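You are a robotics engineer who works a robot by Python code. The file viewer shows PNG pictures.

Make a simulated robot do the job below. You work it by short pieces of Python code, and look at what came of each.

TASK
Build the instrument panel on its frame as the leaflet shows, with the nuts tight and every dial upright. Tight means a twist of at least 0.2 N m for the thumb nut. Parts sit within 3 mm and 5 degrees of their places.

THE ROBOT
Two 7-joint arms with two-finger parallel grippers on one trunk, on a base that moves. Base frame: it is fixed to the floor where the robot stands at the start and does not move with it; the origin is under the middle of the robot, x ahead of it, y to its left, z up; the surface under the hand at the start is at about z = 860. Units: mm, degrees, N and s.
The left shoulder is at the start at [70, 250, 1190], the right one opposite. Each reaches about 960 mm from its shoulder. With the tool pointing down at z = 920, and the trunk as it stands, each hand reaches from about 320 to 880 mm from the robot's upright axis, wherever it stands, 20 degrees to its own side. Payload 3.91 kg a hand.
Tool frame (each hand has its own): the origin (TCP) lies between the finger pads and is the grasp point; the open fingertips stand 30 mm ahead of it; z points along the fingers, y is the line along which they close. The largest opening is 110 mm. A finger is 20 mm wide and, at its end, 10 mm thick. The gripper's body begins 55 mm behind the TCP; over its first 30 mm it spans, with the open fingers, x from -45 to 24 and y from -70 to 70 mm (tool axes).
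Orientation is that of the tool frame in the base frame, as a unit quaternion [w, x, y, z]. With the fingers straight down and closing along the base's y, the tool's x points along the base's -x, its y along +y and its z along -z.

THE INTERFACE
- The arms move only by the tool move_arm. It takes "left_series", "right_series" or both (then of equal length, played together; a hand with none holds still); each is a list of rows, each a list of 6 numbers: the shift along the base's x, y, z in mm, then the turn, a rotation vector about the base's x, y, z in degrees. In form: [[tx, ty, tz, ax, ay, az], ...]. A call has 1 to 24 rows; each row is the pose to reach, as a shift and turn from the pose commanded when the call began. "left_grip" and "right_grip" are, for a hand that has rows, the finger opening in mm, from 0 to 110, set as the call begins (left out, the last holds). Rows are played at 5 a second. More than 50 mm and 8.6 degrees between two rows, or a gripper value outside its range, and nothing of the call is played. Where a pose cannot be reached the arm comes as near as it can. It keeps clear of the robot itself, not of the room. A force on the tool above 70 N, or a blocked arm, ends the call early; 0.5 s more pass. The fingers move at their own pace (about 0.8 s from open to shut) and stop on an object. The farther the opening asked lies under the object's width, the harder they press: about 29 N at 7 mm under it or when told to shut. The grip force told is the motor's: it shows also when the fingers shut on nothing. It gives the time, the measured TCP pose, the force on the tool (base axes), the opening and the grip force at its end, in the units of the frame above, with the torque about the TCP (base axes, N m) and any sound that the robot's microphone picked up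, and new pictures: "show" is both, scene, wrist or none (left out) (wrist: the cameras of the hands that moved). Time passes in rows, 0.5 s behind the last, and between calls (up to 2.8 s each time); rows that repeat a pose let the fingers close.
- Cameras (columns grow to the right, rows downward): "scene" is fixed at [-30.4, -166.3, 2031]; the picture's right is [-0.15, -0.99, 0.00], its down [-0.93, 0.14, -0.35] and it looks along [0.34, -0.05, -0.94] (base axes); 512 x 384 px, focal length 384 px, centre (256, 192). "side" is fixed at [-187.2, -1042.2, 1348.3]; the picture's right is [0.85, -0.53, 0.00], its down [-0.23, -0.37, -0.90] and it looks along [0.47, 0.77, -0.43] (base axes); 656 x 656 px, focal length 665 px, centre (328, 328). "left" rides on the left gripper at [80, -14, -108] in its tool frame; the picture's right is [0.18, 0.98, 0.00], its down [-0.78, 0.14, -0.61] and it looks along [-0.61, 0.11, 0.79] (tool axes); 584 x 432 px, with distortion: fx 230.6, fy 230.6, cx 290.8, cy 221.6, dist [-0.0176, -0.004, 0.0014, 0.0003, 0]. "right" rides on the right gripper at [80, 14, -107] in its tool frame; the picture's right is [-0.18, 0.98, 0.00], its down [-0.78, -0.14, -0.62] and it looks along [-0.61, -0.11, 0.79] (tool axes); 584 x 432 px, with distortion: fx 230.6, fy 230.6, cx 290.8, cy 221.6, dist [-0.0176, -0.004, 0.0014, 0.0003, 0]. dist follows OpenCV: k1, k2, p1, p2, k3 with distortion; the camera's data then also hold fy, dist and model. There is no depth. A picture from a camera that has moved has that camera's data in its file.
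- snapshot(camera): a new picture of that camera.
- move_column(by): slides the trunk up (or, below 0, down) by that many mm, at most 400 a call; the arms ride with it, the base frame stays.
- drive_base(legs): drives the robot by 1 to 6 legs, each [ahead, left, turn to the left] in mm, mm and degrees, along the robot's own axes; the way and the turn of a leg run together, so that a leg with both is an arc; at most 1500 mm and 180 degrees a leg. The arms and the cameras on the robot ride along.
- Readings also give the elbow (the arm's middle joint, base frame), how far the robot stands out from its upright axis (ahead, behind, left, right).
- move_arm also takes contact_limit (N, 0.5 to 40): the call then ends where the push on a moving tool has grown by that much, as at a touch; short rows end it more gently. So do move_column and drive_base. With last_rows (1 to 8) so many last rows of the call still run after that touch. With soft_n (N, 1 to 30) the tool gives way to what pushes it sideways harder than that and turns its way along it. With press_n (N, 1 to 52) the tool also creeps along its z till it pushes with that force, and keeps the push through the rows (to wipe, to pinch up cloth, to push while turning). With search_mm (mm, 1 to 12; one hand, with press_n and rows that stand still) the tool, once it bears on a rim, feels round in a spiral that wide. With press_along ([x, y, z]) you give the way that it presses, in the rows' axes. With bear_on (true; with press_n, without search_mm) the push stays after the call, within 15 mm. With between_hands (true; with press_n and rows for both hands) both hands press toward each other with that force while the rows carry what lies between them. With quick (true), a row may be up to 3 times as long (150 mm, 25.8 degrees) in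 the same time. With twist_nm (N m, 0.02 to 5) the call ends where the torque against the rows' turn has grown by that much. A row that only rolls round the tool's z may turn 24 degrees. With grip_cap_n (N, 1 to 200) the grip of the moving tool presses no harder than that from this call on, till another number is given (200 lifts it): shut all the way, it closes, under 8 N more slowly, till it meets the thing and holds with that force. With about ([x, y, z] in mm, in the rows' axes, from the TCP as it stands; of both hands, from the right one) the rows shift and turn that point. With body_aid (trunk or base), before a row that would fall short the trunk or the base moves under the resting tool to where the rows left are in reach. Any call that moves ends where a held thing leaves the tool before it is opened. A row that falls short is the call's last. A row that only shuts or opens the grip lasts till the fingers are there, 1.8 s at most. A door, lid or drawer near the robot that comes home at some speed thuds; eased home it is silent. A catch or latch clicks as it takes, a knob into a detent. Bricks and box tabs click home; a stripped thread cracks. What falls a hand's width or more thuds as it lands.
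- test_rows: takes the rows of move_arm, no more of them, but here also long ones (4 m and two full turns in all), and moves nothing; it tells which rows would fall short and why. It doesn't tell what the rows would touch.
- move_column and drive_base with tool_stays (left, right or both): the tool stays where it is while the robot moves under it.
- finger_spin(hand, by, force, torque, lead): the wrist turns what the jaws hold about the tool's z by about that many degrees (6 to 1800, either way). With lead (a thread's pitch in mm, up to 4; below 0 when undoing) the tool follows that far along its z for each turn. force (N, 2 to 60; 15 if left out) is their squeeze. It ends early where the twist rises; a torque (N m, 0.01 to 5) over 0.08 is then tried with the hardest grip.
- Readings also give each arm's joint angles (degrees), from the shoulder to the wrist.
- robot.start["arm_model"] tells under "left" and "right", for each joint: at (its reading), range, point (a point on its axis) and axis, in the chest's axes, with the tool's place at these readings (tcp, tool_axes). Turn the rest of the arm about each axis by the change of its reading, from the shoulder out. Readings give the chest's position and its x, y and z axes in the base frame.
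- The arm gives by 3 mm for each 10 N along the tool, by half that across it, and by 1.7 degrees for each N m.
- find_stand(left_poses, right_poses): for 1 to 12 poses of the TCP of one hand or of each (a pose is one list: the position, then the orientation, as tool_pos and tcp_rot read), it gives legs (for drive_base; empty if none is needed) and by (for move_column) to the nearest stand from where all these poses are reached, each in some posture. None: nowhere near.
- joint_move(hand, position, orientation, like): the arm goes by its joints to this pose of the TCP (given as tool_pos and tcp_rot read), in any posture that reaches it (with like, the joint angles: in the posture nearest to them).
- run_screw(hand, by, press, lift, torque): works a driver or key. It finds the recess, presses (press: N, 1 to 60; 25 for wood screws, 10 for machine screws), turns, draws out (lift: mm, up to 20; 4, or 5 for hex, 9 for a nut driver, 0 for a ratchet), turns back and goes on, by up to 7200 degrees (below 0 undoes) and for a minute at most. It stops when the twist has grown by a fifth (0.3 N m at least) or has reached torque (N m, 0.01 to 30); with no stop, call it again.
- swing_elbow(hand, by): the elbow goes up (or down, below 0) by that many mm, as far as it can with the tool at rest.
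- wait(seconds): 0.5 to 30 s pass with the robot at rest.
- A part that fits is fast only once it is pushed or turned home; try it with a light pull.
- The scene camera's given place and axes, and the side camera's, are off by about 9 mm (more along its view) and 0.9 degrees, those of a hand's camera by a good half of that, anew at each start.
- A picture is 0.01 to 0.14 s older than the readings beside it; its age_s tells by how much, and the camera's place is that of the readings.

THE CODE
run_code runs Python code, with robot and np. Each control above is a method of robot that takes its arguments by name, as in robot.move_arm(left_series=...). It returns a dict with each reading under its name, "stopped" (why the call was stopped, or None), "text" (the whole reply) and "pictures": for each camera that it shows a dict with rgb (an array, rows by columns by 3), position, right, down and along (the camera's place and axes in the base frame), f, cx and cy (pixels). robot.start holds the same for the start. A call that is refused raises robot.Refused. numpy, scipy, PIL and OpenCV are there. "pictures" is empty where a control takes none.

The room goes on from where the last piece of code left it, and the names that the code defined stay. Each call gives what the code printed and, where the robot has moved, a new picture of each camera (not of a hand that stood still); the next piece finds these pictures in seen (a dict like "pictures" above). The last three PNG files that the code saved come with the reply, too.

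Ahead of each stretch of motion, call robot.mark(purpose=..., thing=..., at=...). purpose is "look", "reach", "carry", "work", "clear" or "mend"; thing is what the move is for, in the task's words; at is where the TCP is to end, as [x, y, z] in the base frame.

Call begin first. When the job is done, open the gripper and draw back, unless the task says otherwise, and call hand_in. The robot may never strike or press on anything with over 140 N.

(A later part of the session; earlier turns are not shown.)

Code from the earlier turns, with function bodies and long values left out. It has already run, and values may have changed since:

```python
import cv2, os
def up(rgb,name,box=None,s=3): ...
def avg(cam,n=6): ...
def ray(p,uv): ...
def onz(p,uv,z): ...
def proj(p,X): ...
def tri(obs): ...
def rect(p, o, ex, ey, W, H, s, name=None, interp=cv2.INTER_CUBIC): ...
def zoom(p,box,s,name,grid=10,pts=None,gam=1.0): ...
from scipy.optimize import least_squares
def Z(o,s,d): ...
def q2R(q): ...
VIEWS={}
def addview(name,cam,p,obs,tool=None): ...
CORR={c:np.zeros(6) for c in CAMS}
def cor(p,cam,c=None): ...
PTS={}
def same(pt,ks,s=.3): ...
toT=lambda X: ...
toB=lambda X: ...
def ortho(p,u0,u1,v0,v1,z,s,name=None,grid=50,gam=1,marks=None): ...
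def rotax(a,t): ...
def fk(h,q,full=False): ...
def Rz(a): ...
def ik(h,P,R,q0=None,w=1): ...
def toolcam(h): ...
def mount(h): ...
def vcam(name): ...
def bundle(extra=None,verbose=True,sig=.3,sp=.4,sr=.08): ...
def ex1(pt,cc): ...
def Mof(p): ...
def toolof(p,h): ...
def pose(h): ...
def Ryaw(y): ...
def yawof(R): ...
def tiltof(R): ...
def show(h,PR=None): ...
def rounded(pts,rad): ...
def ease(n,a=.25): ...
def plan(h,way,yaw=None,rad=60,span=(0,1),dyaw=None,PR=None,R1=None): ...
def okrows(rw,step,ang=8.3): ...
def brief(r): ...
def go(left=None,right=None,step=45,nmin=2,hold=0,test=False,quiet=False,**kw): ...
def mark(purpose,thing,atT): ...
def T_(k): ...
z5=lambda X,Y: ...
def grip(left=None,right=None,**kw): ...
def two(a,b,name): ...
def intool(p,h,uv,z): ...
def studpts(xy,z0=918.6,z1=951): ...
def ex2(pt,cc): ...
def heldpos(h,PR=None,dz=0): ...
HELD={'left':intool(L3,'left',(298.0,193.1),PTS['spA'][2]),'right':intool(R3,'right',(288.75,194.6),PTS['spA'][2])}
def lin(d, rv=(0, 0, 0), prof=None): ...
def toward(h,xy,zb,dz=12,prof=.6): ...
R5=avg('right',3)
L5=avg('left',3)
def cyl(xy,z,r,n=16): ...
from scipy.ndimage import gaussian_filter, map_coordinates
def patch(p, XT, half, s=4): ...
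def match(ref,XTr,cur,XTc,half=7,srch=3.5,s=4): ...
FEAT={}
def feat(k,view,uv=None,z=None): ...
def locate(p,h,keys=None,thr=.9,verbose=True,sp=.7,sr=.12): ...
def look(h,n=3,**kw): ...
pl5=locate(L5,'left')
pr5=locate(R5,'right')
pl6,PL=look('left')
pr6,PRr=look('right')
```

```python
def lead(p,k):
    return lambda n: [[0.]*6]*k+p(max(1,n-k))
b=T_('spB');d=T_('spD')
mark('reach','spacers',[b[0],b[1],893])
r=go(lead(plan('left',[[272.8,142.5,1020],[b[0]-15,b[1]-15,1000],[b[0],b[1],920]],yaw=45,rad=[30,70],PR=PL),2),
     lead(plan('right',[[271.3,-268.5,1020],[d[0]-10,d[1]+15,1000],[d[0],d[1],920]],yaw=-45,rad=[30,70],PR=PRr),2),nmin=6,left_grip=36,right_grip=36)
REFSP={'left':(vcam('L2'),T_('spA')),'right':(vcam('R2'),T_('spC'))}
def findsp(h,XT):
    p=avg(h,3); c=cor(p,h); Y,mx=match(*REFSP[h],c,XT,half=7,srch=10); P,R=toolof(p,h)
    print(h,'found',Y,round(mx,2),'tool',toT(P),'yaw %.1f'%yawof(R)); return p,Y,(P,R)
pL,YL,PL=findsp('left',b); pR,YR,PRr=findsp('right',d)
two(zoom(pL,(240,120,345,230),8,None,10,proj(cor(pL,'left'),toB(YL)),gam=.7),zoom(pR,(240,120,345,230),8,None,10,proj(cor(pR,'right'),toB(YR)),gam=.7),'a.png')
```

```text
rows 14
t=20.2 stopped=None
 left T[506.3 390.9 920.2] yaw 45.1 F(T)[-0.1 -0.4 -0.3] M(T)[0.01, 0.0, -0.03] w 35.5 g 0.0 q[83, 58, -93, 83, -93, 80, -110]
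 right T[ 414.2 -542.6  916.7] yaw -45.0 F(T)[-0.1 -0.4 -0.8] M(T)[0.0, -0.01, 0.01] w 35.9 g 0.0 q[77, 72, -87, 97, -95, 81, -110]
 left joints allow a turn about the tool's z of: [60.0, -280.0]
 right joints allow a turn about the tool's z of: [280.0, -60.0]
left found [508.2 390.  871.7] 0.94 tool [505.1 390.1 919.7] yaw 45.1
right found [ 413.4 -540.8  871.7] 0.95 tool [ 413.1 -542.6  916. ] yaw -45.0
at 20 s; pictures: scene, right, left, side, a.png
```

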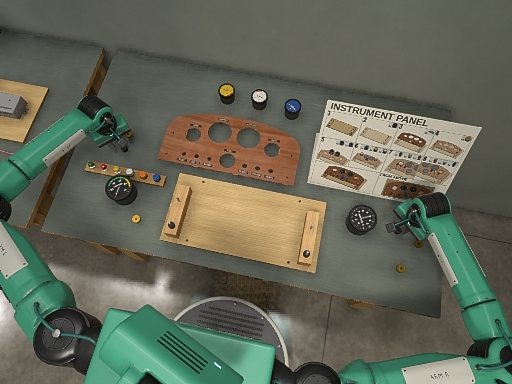

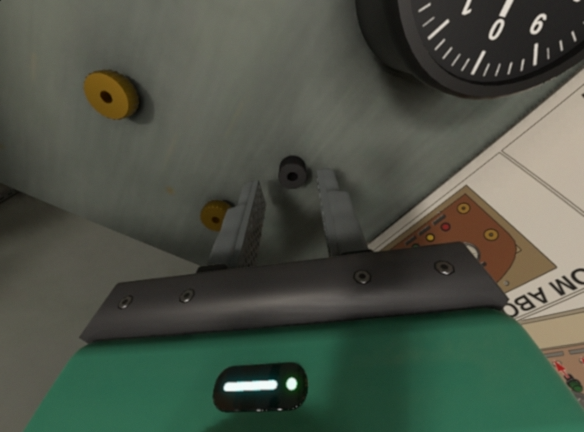

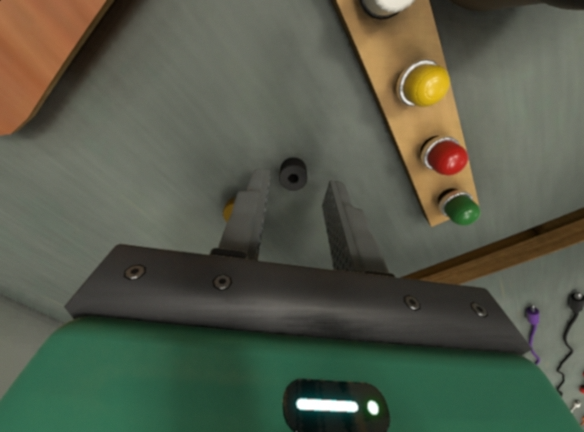

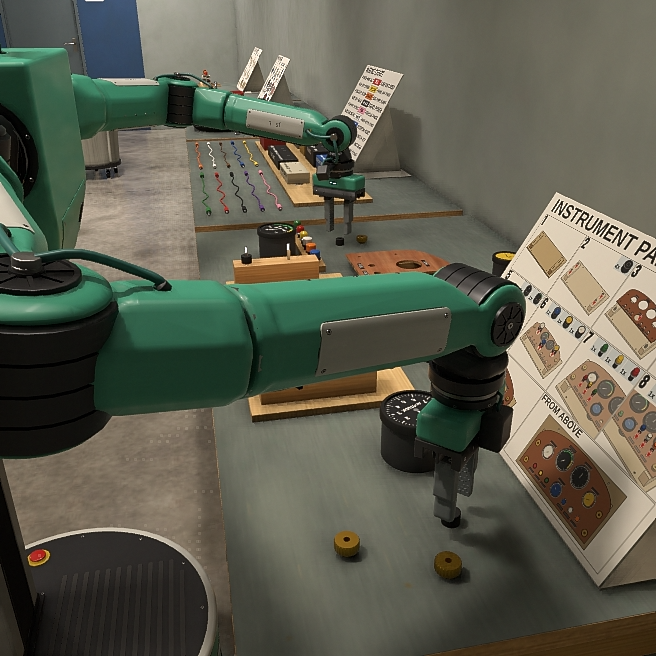

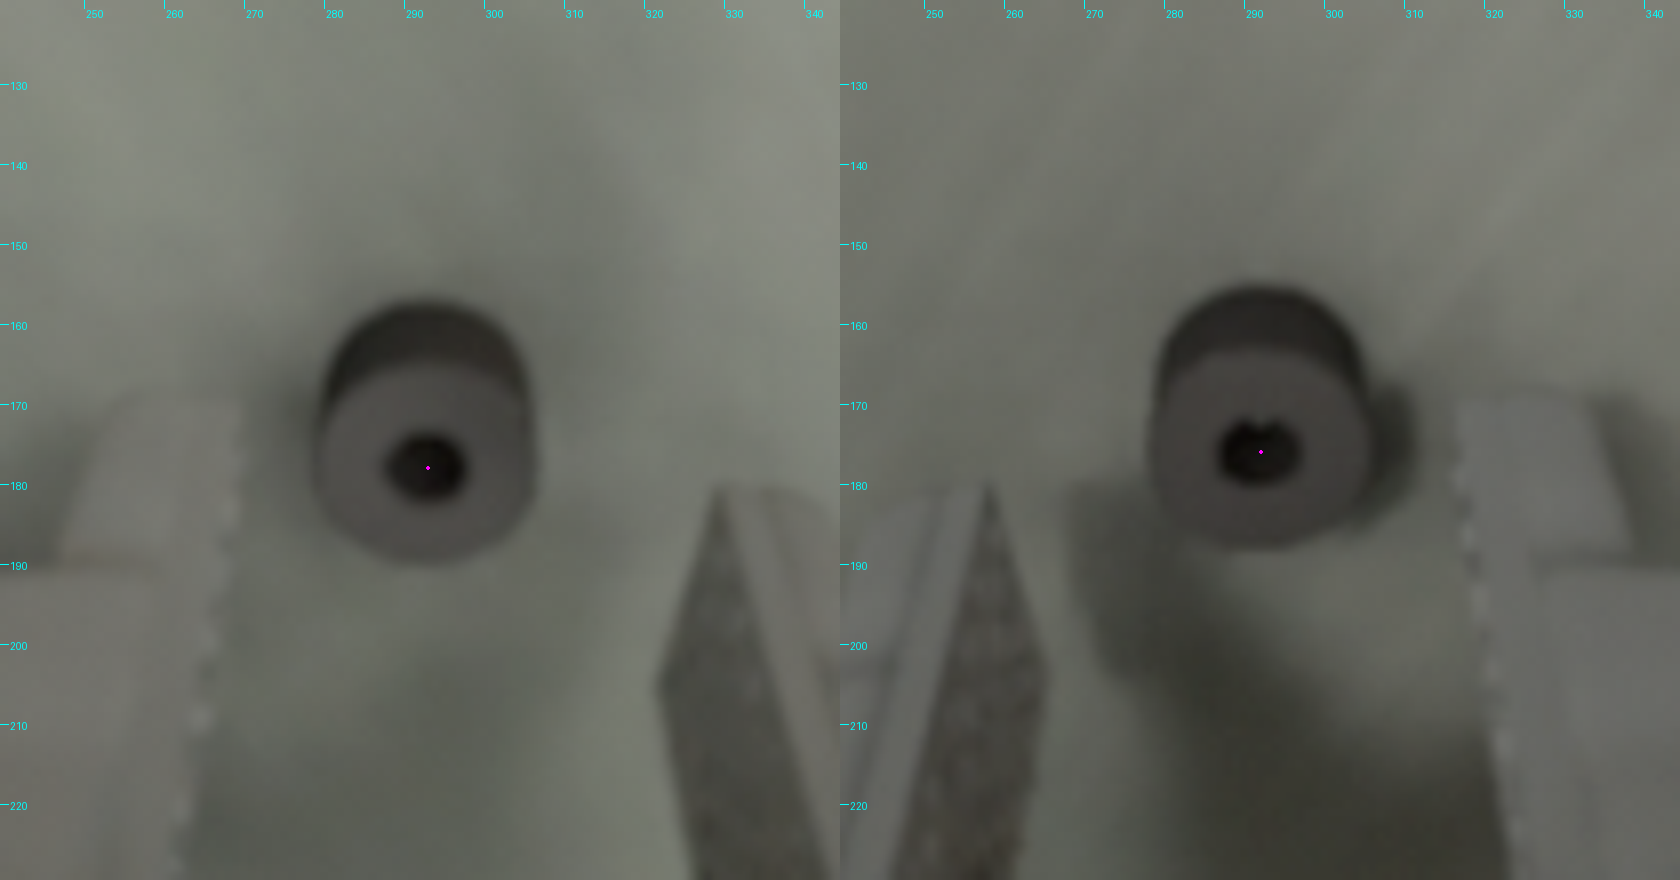

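```python
L7,R7=pL,pR
def dto(PR,XT,prof=.6): return lin(np.array(XT)-toT(PR[0]),prof=prof)
r=go(dto(PL,[YL[0],YL[1],893]),dto(PRr,[YR[0],YR[1],893]),step=11,quiet=True)
assert r['stopped'] is None
r=grip(0,0)
for h,Y in(('left',YL),('right',YR)):
    p,Y2,(P,R)=findsp(h,Y); HELD[h]=R.T@(toB(Y2)-P)
print(HELD)
assert 16<r['left_width']<21 and 16<r['right_width']<21
sl=T_('bFL');sr=T_('bFR')
mark('carry','spacers',[sl[0],sl[1],954])
r=go(plan('left',[[YL[0]-5,YL[1]-5,1015],[sl[0]+10,sl[1]+25,1015],[sl[0],sl[1],996]],yaw=45,rad=[80,30]),plan('right',[[YR[0]-5,YR[1]+5,1020],[sr[0]+5,sr[1]-25,1015],[sr[0],sr[1],996]],yaw=-45,rad=[70,30]))
pL,PL=look('left');pR,PRr=look('right')
print(heldpos('left',PL,13)-sl,heldpos('right',PRr,13)-sr)
two(zoom(pL,(260,140,330,215),12,None,10,proj(cor(pL,'left'),cyl(sl,919.3,3)),gam=.8),zoom(pR,(255,140,325,215),12,None,10,proj(cor(pR,'right'),cyl(sr,919.3,3)),gam=.8),'a.png')
```

```text
t=22.2 stopped=None
 left T[509.2 392.5 891.1] yaw 45.1 F(T)[-0.1 -0.  -0.8] M(T)[-0.01, -0.0, -0.01] w 18.0 g 29.4 q[80, 57, -93, 81, -94, 78, -110]
 right T[ 413.8 -541.3  892.8] yaw -45.0 F(T)[0.4 0.7 0.5] M(T)[0.01, 0.04, -0.01] w 18.8 g 29.2 q[75, 72, -88, 96, -96, 78, -110]
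 left joints allow a turn about the tool's z of: [60.0, -280.0]
 right joints allow a turn about the tool's z of: [280.0, -60.0]
left found [509.3 391.1 871.7] 0.79 tool [509.9 390.2 892. ] yaw 45.1
right found [ 413.5 -540.8  871.7] 0.82 tool [ 413.6 -539.6  893.6] yaw -44.9
{'left': array([-0.2,  1.2, 20.3]), 'right': array([-0.7, -0.8, 21.9])}
rows 11
t=24.9 stopped=None
 left T[352.5 141.8 995.8] yaw 45.1 F(T)[ 1.2 -0.5  0.6] M(T)[-0.03, -0.01, 0.0] w 18.0 g 29.1 q[89, 49, -91, 121, -92, 89, -62]
 right T[ 349.  -269.   997.7] yaw -45.2 F(T)[-0.2  0.2  0.2] M(T)[0.0, -0.04, 0.02] w 18.8 g 28.7 q[83, 53, -84, 122, -94, 92, -66]
 left joints allow a turn about the tool's z of: [100.0, -230.0]
 right joints allow a turn about the tool's z of: [240.0, -100.0]
left located [-0.02, -0.15, -0.02, 0.01, -0.01, 0.02] {'fFL': [0.0, -0.0], 'cFL': [-0.0, 0.0]}
right located [0.47, 0.57, 0.14, -0.08, 0.07, 0.02] {'fFR': [-0.1, 0.1], 'cFR': [0.1, -0.0]}
[-0.7 -0.1 42.8] [-1.  -0.6 43. ]
at 25 s; pictures: scene, right, left, side, a.png
```

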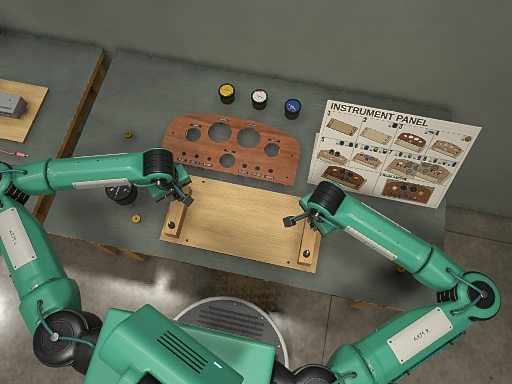

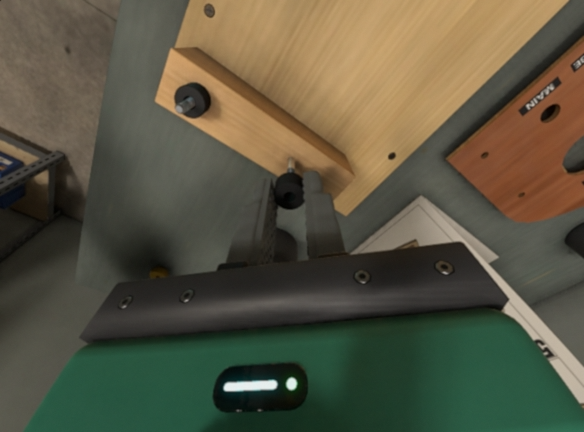

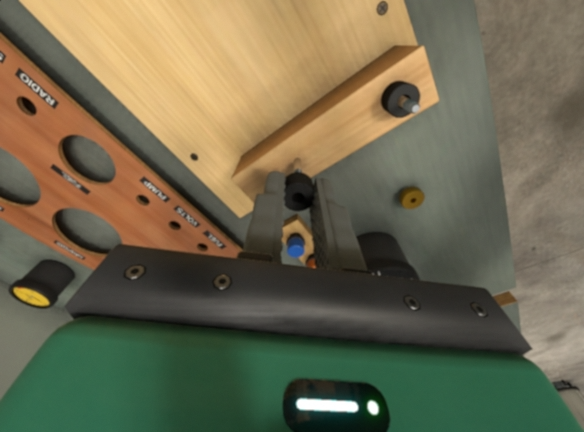

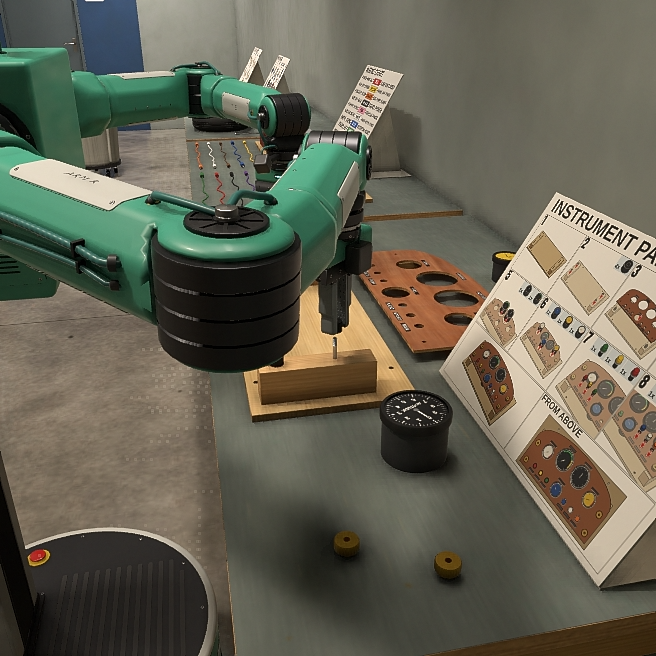

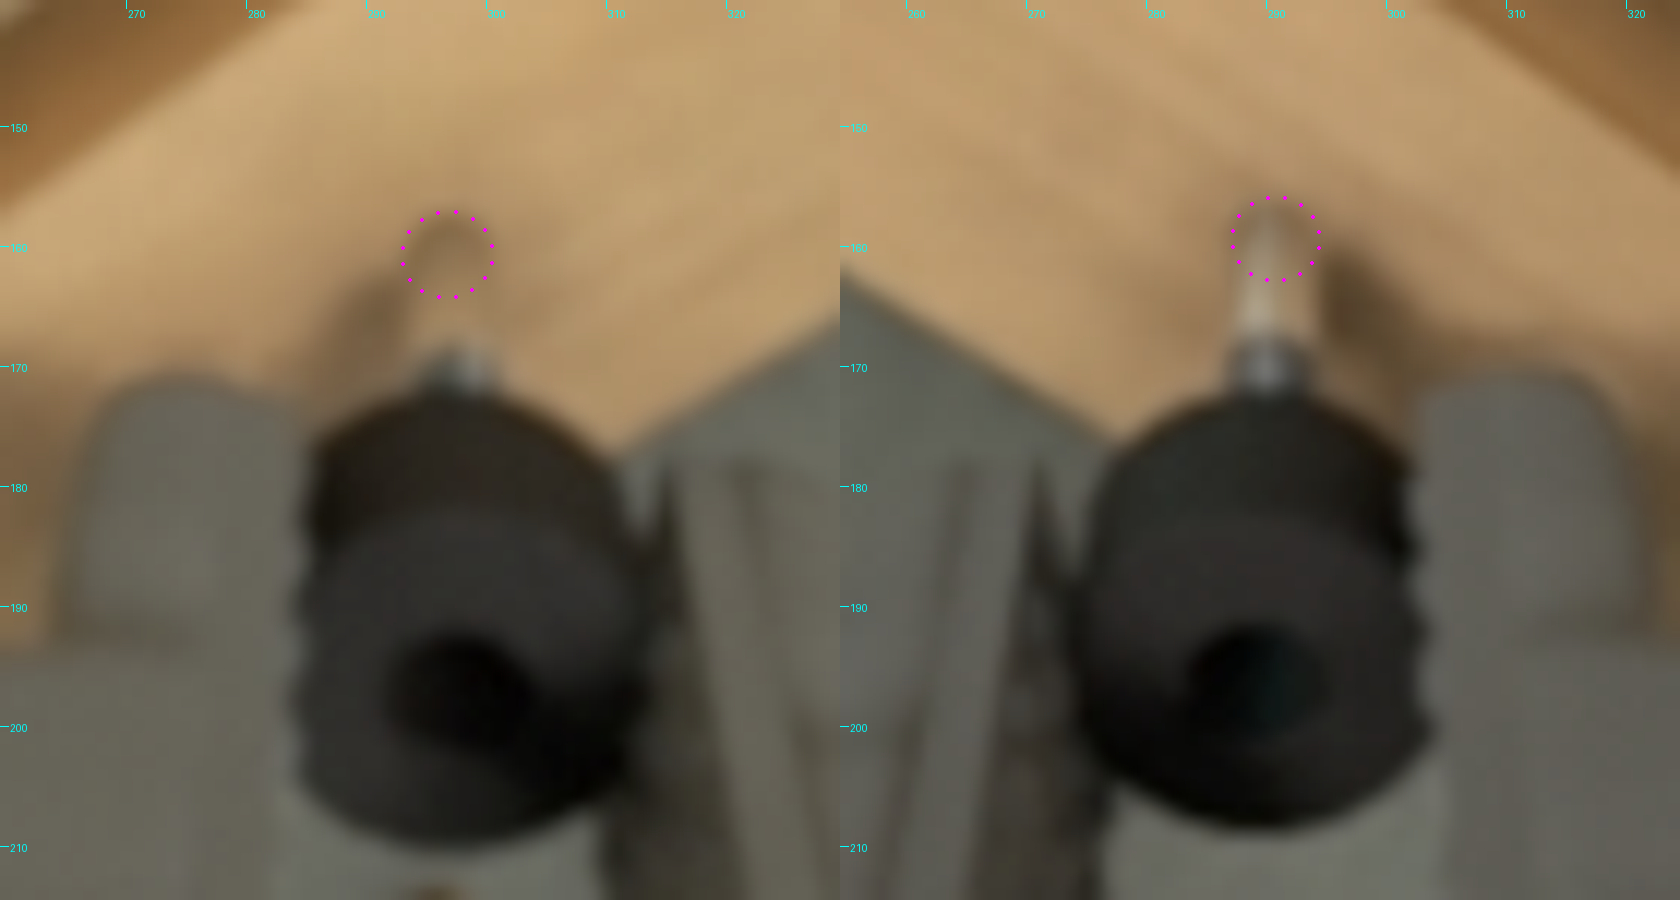

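```python
def inhand(h,uv,z):
    c=cor(mount(h),h); d=ray(c,uv)[0]; return c['position']+d*(z-c['position'][2])/d[2]
HELD={'left':inhand('left',(297.7,197.2),20.3),'right':inhand('right',(288.9,196.3),21.7)}
eL=heldpos('left',PL,13)-sl; eR=heldpos('right',PRr,13)-sr; print(HELD,eL,eR)
mark('carry','spacers',[sl[0],sl[1],953])
r=go(lin([-eL[0]-.3,-eL[1]-.2,-eL[2]-.3],prof=.15),lin([-eR[0]-.3,-eR[1],-eR[2]-.3],prof=.15),step=4,contact_limit=12)
pL,PL=look('left');pR,PRr=look('right')
print(heldpos('left',PL,13)-sl,heldpos('right',PRr,13)-sr)
two(zoom(pL,(240,140,345,250),8,None,10,gam=.7),zoom(pR,(240,140,345,250),8,None,10,gam=.7),'a.png')
```

```text
{'left': array([-0.3,  0.3, 20.3]), 'right': array([-1. , -0.7, 21.7])} [-0.  -0.7 42.8] [-0.7 -0.7 43.2]
rows 14
t=27.9 stopped=None
 left T[352.4 143.  953.4] yaw 45.1 F(T)[0.8 0.6 1.3] M(T)[0.03, -0.03, 0.01] w 18.0 g 28.9 q[84, 49, -93, 120, -97, 86, -63]
 right T[ 349.8 -269.7  954.7] yaw -45.0 F(T)[-2.7  0.2  4.6] M(T)[-0.05, 0.12, 0.03] w 18.8 g 28.6 q[79, 52, -86, 121, -98, 89, -67]
 left joints allow a turn about the tool's z of: [110.0, -230.0]
 right joints allow a turn about the tool's z of: [240.0, -100.0]
left located [1.0, 0.13, 0.48, -0.02, 0.11, 0.02] {'fFL': [0.1, 0.0], 'cFL': [-0.0, 0.0]}
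right located [-0.13, 0.65, -0.0, -0.08, -0.01, 0.01] {'fFR': [-0.0, -0.0], 'cFR': [0.0, 0.1]}
[0.3 0.5 0.4] [ 0.8 -0.3  1.3]
at 28 s; pictures: scene, right, left, side, a.png
```

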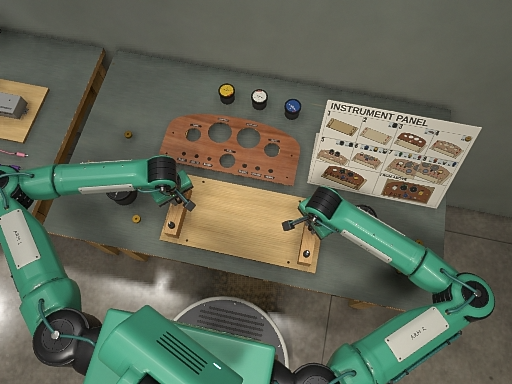

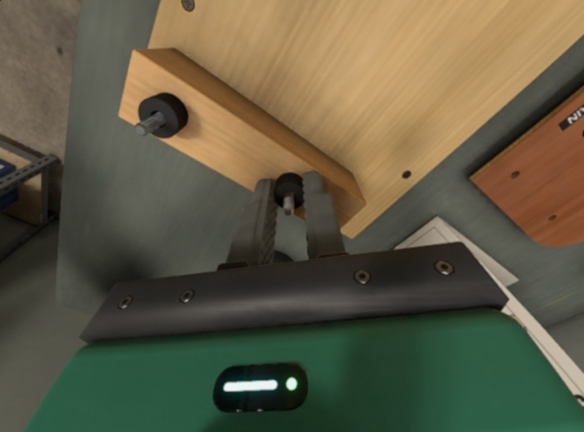

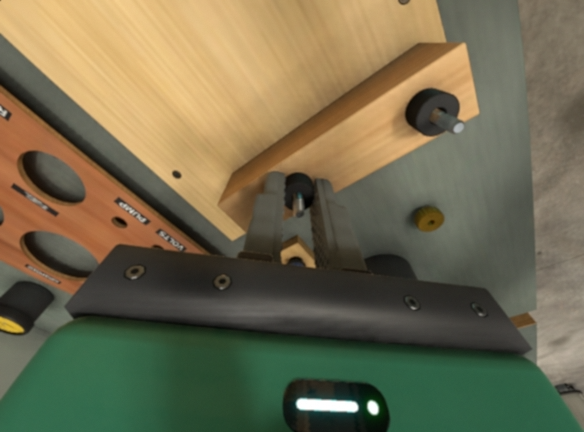

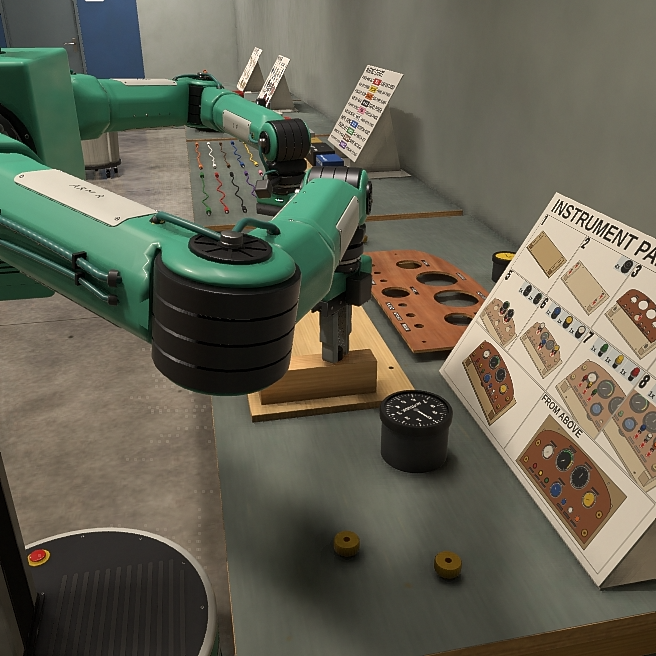

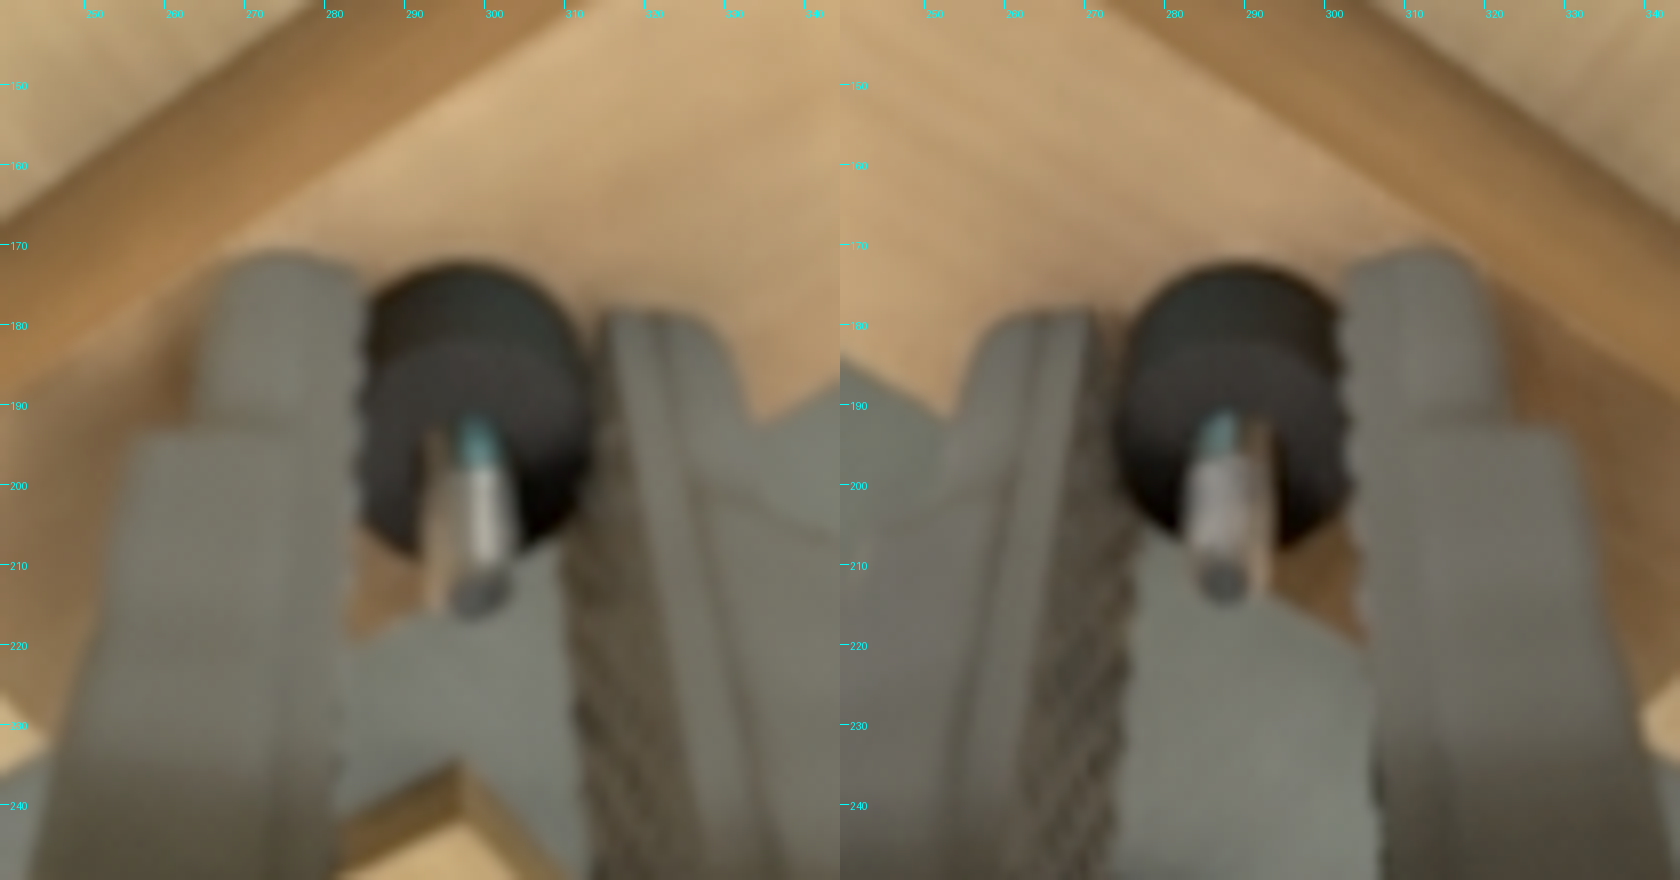

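```python
L8,R8=pL,pR
pc=np.mean([T_(k) for k in('pNL','pFL','pNR','pFR')],0); e=T_('pNL')+T_('pFL')-T_('pNR')-T_('pFR'); pyaw=np.degrees(np.arctan2(-e[0],e[1]))
sc=np.mean([T_('b'+k) for k in('NL','FL','NR','FR')],0); e=T_('bNL')+T_('bFL')-T_('bNR')-T_('bFR'); syaw=np.degrees(np.arctan2(-e[0],e[1]))
print(pc,round(pyaw,3),sc,round(syaw,3))
def redness(rgb):
    a=rgb.astype(float); return (a[...,0]-a[...,1])/(a.sum(-1)+30)*3
def edgepts(c,ptsT,nrmT,chan,srch=3,sign=1,step=.2):
    # along each normal (bench axes) find where chan rises (sign=1) fastest
    t=np.arange(-srch,srch+1e-6,step); X=ptsT[:,None,:]+t[None,:,None]*nrmT[:,None,:]
    uv=proj(c,toB(X.reshape(-1,3))).reshape(len(ptsT),len(t),2)
    ok=((uv[...,0]>2)&(uv[...,0]<chan.shape[1]-3)&(uv[...,1]>2)&(uv[...,1]<chan.shape[0]-3)).all(1)&((toB(ptsT)-c['position'])@c['along']>20)
    v=map_coordinates(chan,[uv[...,1],uv[...,0]],order=3,mode='nearest')*sign
    g=gaussian_filter(np.gradient(v,axis=1),(0,1.5)); i=g.argmax(1); ok&=(i>1)&(i<len(t)-2); i=np.clip(i,1,len(t)-2); k=np.arange(len(i))
    den=g[k,i-1]-2*g[k,i]+g[k,i+1]; den[den==0]=-1
    off=t[i]+.5*(g[k,i-1]-g[k,i+1])/den*step
    return ptsT+off[:,None]*nrmT, ok, v[:,-3:].mean(1)-v[:,:3].mean(1)
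def fitcircle(c,cen,r,chan,sign=1,srch=4,thr=.12,n=72,fixr=False,arc=None):
    cen=np.array(cen,float)
    for it in range(2):
        a=np.arange(n)*2*np.pi/n if arc is None else np.radians(np.linspace(arc[0],arc[1],n)); N=np.stack([np.cos(a),np.sin(a),0*a],1)
        E,ok,con=edgepts(c,cen+r*N,N,chan,srch,sign); ok&=con>thr
        if ok.sum()<8: return None
        s=least_squares(lambda x:np.linalg.norm(E[ok,:2]-x[:2],axis=1)-(r if fixr else x[2]),[cen[0],cen[1],r],loss='cauchy',f_scale=.3)
        cen[:2]=s.x[:2]; r=r if fixr else s.x[2]; srch=max(2.,srch*.6)
    return cen,r,int(ok.sum()),float(np.median(np.abs(s.fun)))
def pan2T(xy,c=None,yaw=None):
    c=pc if c is None else c; yaw=pyaw if yaw is None else yaw
    return np.array(c)+Rz(yaw)@np.array([xy[0],xy[1],0.])
H0=dict(gL=(75,50,40),gR=(75,-50,40),sW=(47,137,26),sY=(47,-137,26),sB=(-23,0,26),l1=(-29,148,7),l2=(-29,104,7),l3=(-29,60,7),k1=(-29,-60,8),k2=(-29,-104,8),k3=(-29,-148,8))
for vn in('L1','R0','S0'):
    c=vcam(vn); ch=redness(c['rgb']); print(vn)
    for k,v in H0.items():
        f=fitcircle(c,pan2T(v),v[2],ch)
        if f: print('  ',k,(Rz(-pyaw)@(f[0]-pc))[:2].round(2).tolist(),round(f[1],2),f[2],round(f[3],2))
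ortho(vcam('L1'),470,720,-210,280,pc[2],3.4,'a.png',marks=[list(pan2T(v)[:2])+[v[2]] for v in H0.values()])
```

```text
[556.   35.5 877.8] -0.202 [311.1 -63.3 919.3] -0.177
L1
   gL [74.46, 50.32] 37.8 72 0.24
   gR [74.57, -48.85] 38.19 62 0.24
   sW [46.63, 136.17] 23.64 63 0.25
   sY [47.63, -136.19] 24.8 55 0.2
   sB [-22.67, 0.73] 24.41 72 0.13
   l1 [-28.81, 148.01] 4.16 72 0.13
   l2 [-28.49, 104.13] 4.37 72 0.09
   l3 [-28.52, 60.18] 4.39 72 0.12
   k1 [-28.54, -59.23] 5.3 72 0.2
   k2 [-28.73, -103.03] 5.01 70 0.25
   k3 [-28.18, -147.1] 5.08 50 0.1
R0
   gL [74.7, 48.91] 37.95 50 0.34
   gR [74.75, -51.08] 37.85 69 0.36
   sW [47.4, 136.84] 24.15 54 0.39
   sY [47.07, -136.66] 23.6 67 0.32
   sB [-22.65, -1.1] 24.18 72 0.37
   l3 [-28.38, 59.82] 3.32 72 0.23
   k1 [-28.41, -60.11] 5.19 72 0.1
   k2 [-28.46, -104.1] 5.24 72 0.1
   k3 [-28.11, -147.83] 5.34 72 0.08
S0
   gL [74.67, 49.38] 37.46 39 0.57
   gR [74.53, -51.63] 37.14 45 0.47
   sY [45.29, -138.2] 22.9 34 0.54
at 28 s; pictures: a.png
```

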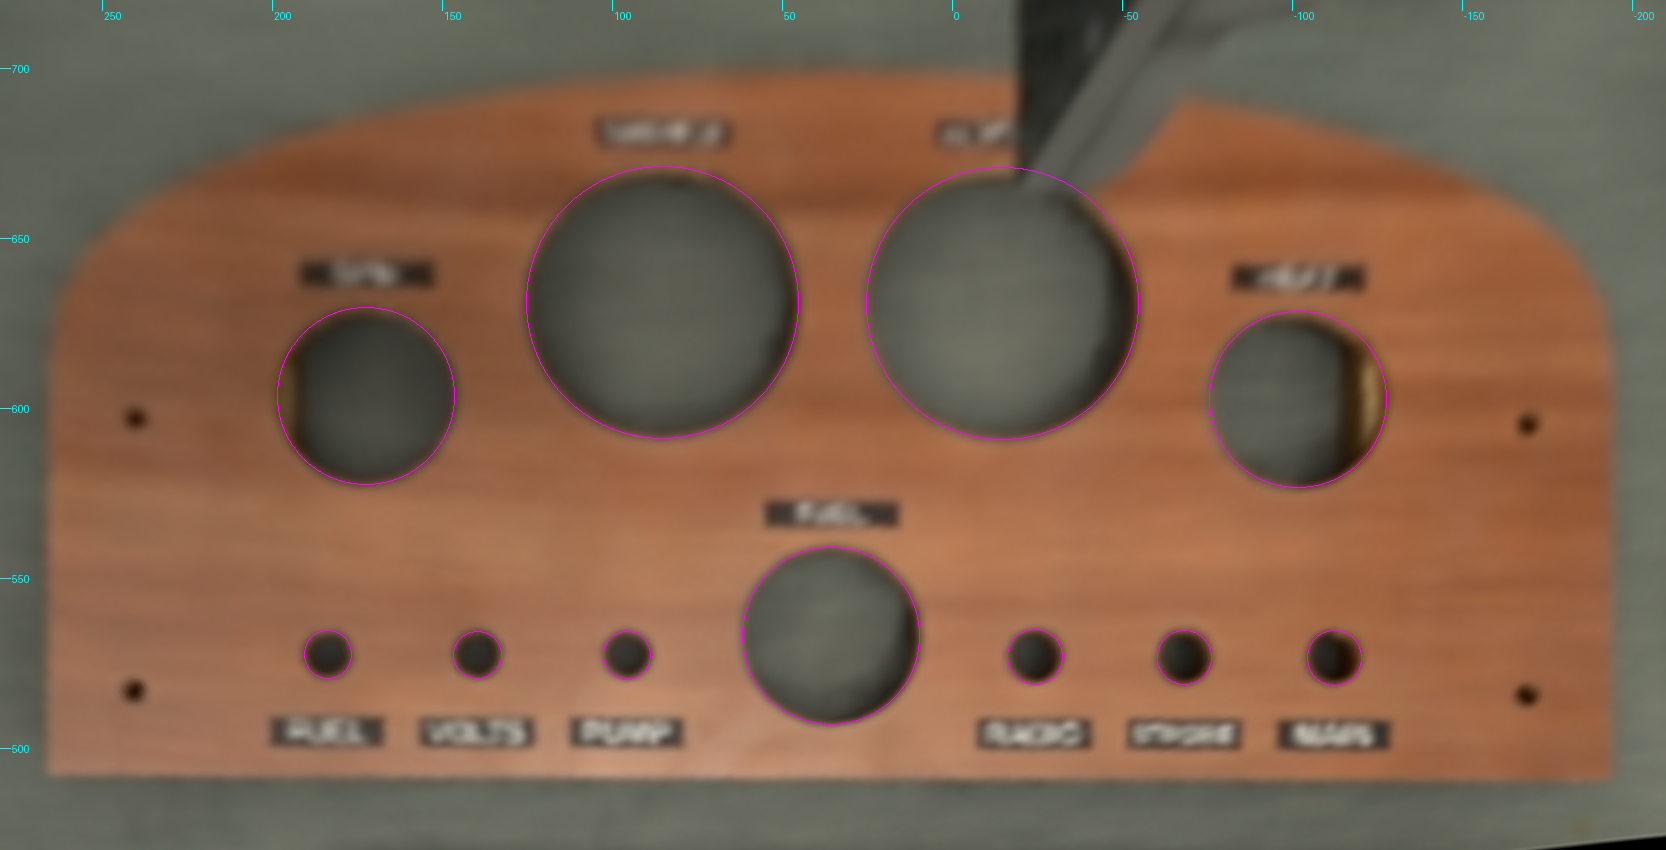

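```python
HP=dict(gL=(75,50,40),gR=(75,-50,40),sW=(47.5,137,26),sY=(47.5,-137,26),sB=(-22.5,0,26),l1=(-28.5,148,7),l2=(-28.5,104,7),l3=(-28.5,60,7),k1=(-28.5,-60,8),k2=(-28.5,-104,8),k3=(-28.5,-148,8))
dv=np.array([97.5,-50.]);Lw=np.linalg.norm(dv);dv/=Lw
GP=np.array([-22.5,0])+dv*((26-2)+(Lw-40+1.27))/2
gyaw=np.degrees(np.arctan2(dv[0],-dv[1]))+pyaw
g=pan2T(GP); print(GP,g,gyaw)
c=T_('nuC')
pl=lead(plan('left',[[352,142.5,1015],[g[0]-15,g[1]+10,1000],[g[0],g[1],925]],yaw=gyaw,rad=[30,70],PR=PL),2)
pr=lead(plan('right',[[350.5,-269,1020],[c[0]+3,c[1]+15,1000],[c[0],c[1],920]],yaw=-30,rad=[30,70],PR=PRr),2)
mark('reach','panel',[g[0],g[1],896])
r=go(pl,pr,nmin=6,left_grip=58,right_grip=42)
L9=avg('left',4);R9=avg('right',4)
PL=toolof(L9,'left');PRr=toolof(R9,'right');show('left',PL);show('right',PRr)
zoom(L9,(0,0,584,290),3,'a.png',20,proj(cor(L9,'left'),np.concatenate([cyl(pan2T(v),pc[2],v[2],24) for v in HP.values()])),gam=.8)
zoom(R9,(240,120,345,230),8,'b.png',10,proj(cor(R9,'right'),toB(c)),gam=.7)
```

```text
[ 19.7 -21.6] [575.6  13.8 877.8] 62.64805759130589
rows 13
t=32.5 stopped=None
 left T[574.   15.5 925.2] yaw 62.4 F(T)[0.7 0.4 0.5] M(T)[0.04, -0.03, -0.01] w 57.7 g 0.0 q[83, 16, -91, 67, -95, 84, -66]
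 right T[ 298.7 -559.1  916.1] yaw -30.3 F(T)[0.6 0.4 0.4] M(T)[-0.01, 0.01, 0.0] w 42.1 g 0.0 q[70, 89, -84, 114, -97, 77, -124]
 left joints allow a turn about the tool's z of: [100.0, -240.0]
 right joints allow a turn about the tool's z of: [290.0, -40.0]
left T [573.81, 13.88, 925.62] yaw 62.43 tilt [-0.03, -0.2]
right T [297.28, -558.27, 916.55] yaw -30.19 tilt [0.1, 0.17]
at 33 s; pictures: scene, right, left, side, a.png, b.png
```

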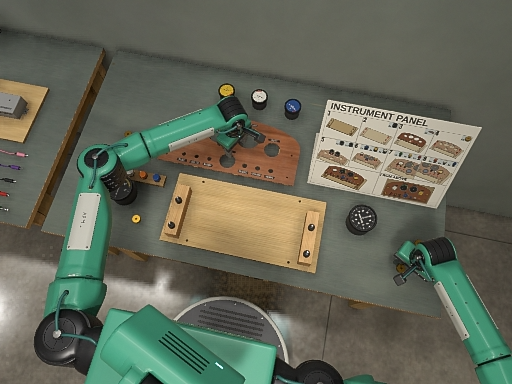

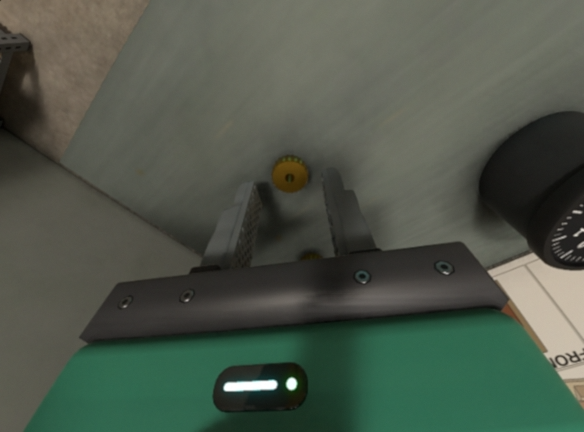

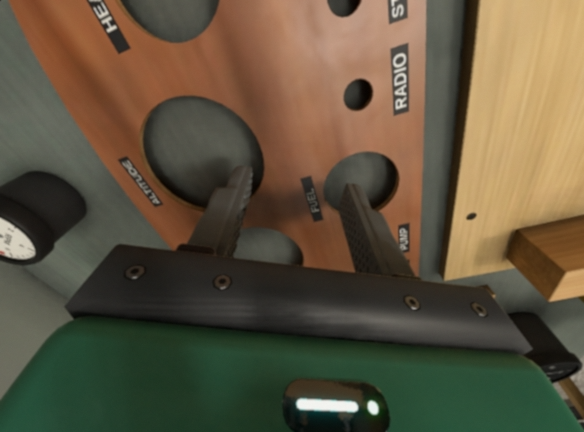

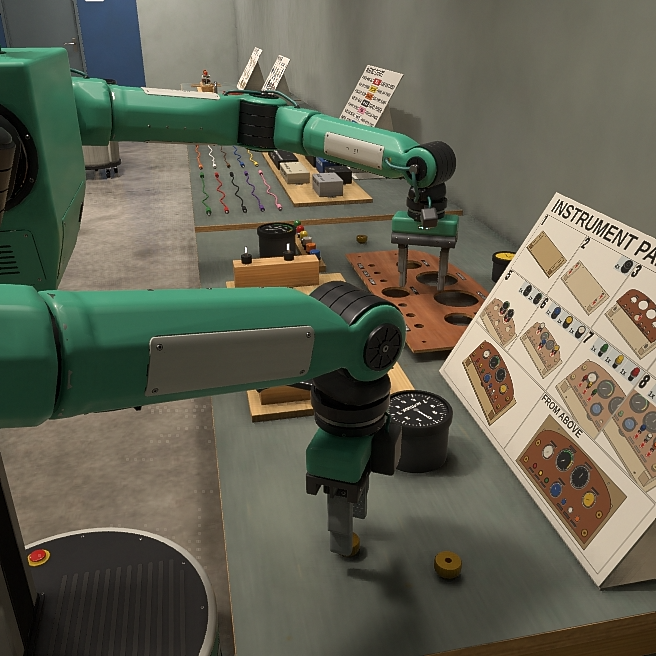

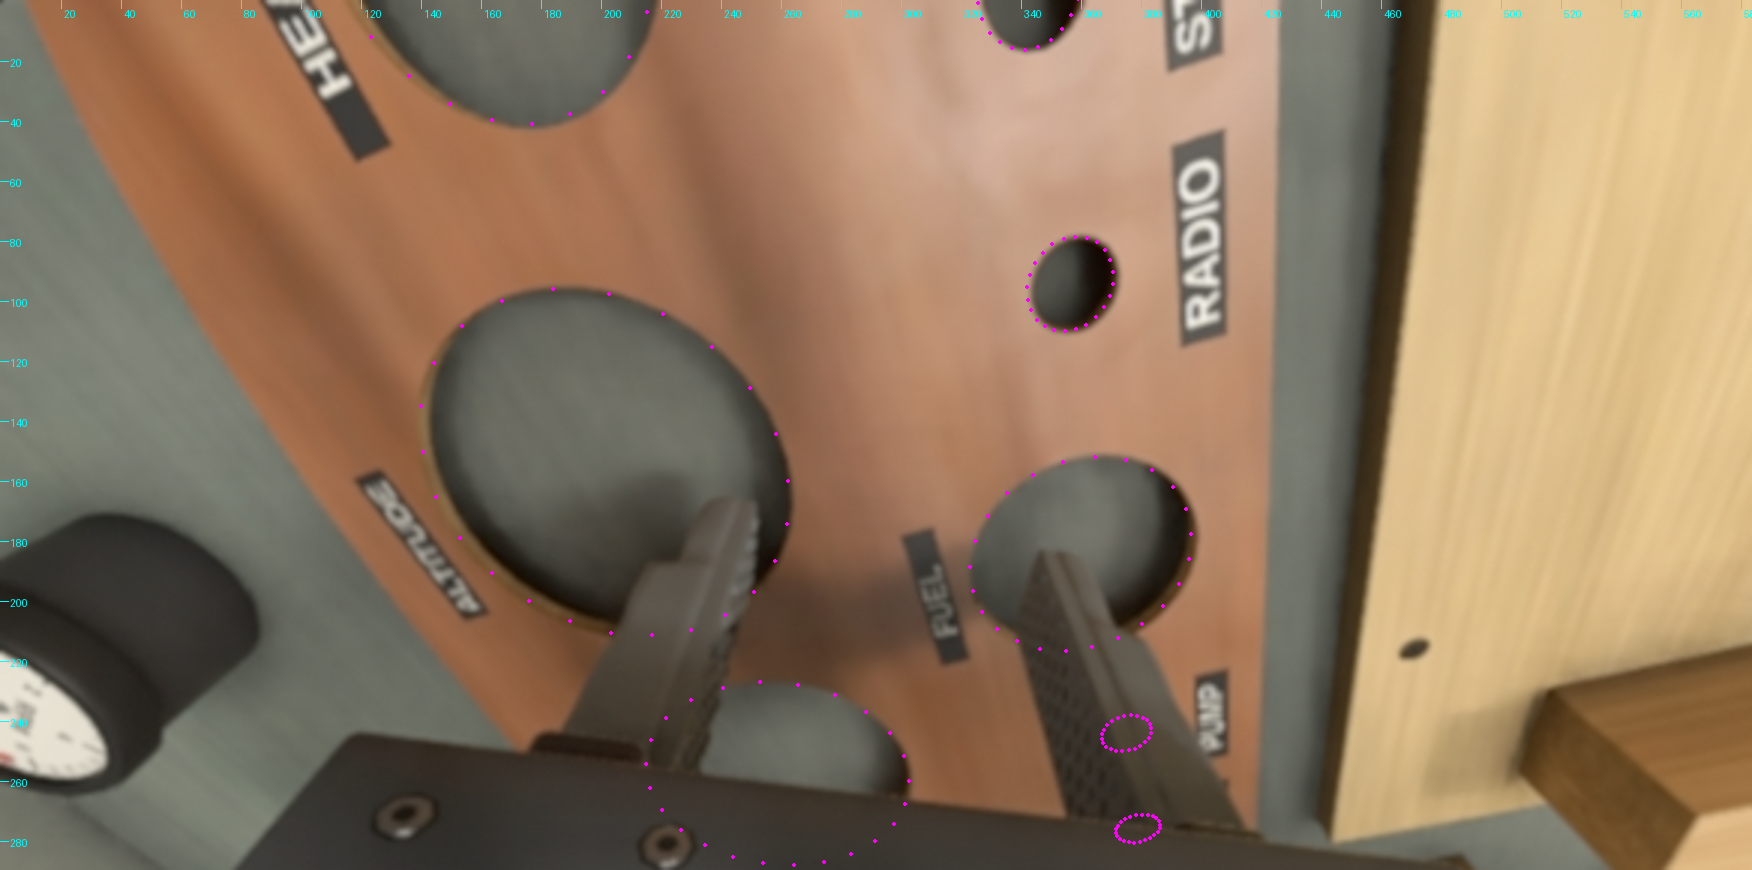

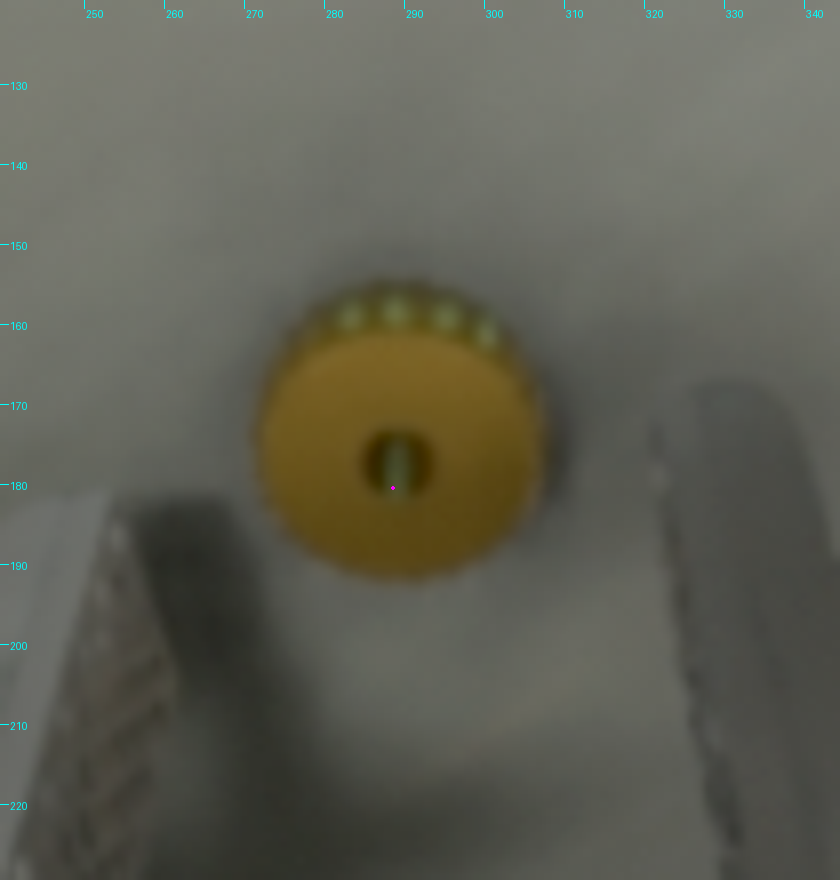

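```python
cL=cor(L9,'left'); o=onz(cL,Z((0,0),3,dict(a=(1075,284)))['a'],pc[2])[0]; sh=toT(o)-pan2T(HP['k1']); print('shift',sh)
YR=toT(onz(cor(R9,'right'),(289.1,177.4),PTS['nuC'][2])[0]); print(YR)
tl_=g+sh*.8
r=go(lin(np.array([tl_[0],tl_[1],896])-toT(PL[0]),rv=(0,0,.2),prof=.6),dto(PRr,[YR[0],YR[1],892.5]),step=9,contact_limit=10)
assert r['stopped'] is None
L10=avg('left',3); show('left',toolof(L10,'left'))
r=grip(0,0)
L11=avg('left',4);R11=avg('right',4)
PL=toolof(L11,'left');PRr=toolof(R11,'right');show('left',PL);show('right',PRr)
zoom(L11,(0,0,584,290),3,'a.png',20,proj(cor(L11,'left'),np.concatenate([cyl(pan2T(v),pc[2],v[2],24) for v in HP.values()])),gam=.8)
zoom(R11,(240,140,345,250),8,'b.png',10,proj(cor(R11,'right'),toB(YR)),gam=.7)
```

```text
shift [-0.9  0.  -0. ]
[ 296.2 -558.   873.5]
rows 5
t=34.3 stopped=None
 left T[576.5  12.9 896.1] yaw 63.0 F(T)[-0.5 -0.1  0. ] M(T)[0.01, -0.01, -0.03] w 57.7 g 0.1 q[81, 15, -92, 65, -96, 82, -67]
 right T[ 298.3 -558.7  892.6] yaw -30.3 F(T)[-0.1  0.4 -0.5] M(T)[0.01, 0.01, 0.01] w 42.1 g 0.2 q[68, 88, -85, 114, -98, 74, -123]
 left joints allow a turn about the tool's z of: [100.0, -240.0]
 right joints allow a turn about the tool's z of: [290.0, -40.0]
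left T [576.99, 13.02, 896.21] yaw 62.83 tilt [-0.19, -0.16]
t=35.2 stopped=None
 left T[576.1  13.1 896.1] yaw 62.7 F(T)[-0.3  0.5  0.5] M(T)[0.13, 0.05, -0.03] w 44.5 g 28.7 q[81, 15, -92, 65, -96, 82, -67]
 right T[ 298.1 -558.6  893.1] yaw -30.3 F(T)[-0.1 -0.5  0.9] M(T)[-0.01, -0.01, 0.01] w 24.3 g 28.5 q[68, 88, -85, 114, -98, 74, -123]
 left joints allow a turn about the tool's z of: [100.0, -240.0]
 right joints allow a turn about the tool's z of: [290.0, -40.0]
left T [576.64, 13.19, 896.24] yaw 62.67 tilt [-0.3, -0.25]
right T [296.75, -557.62, 894.19] yaw -30.20 tilt [0.14, -0.15]
at 35 s; pictures: scene, right, left, side, a.png, b.png
```

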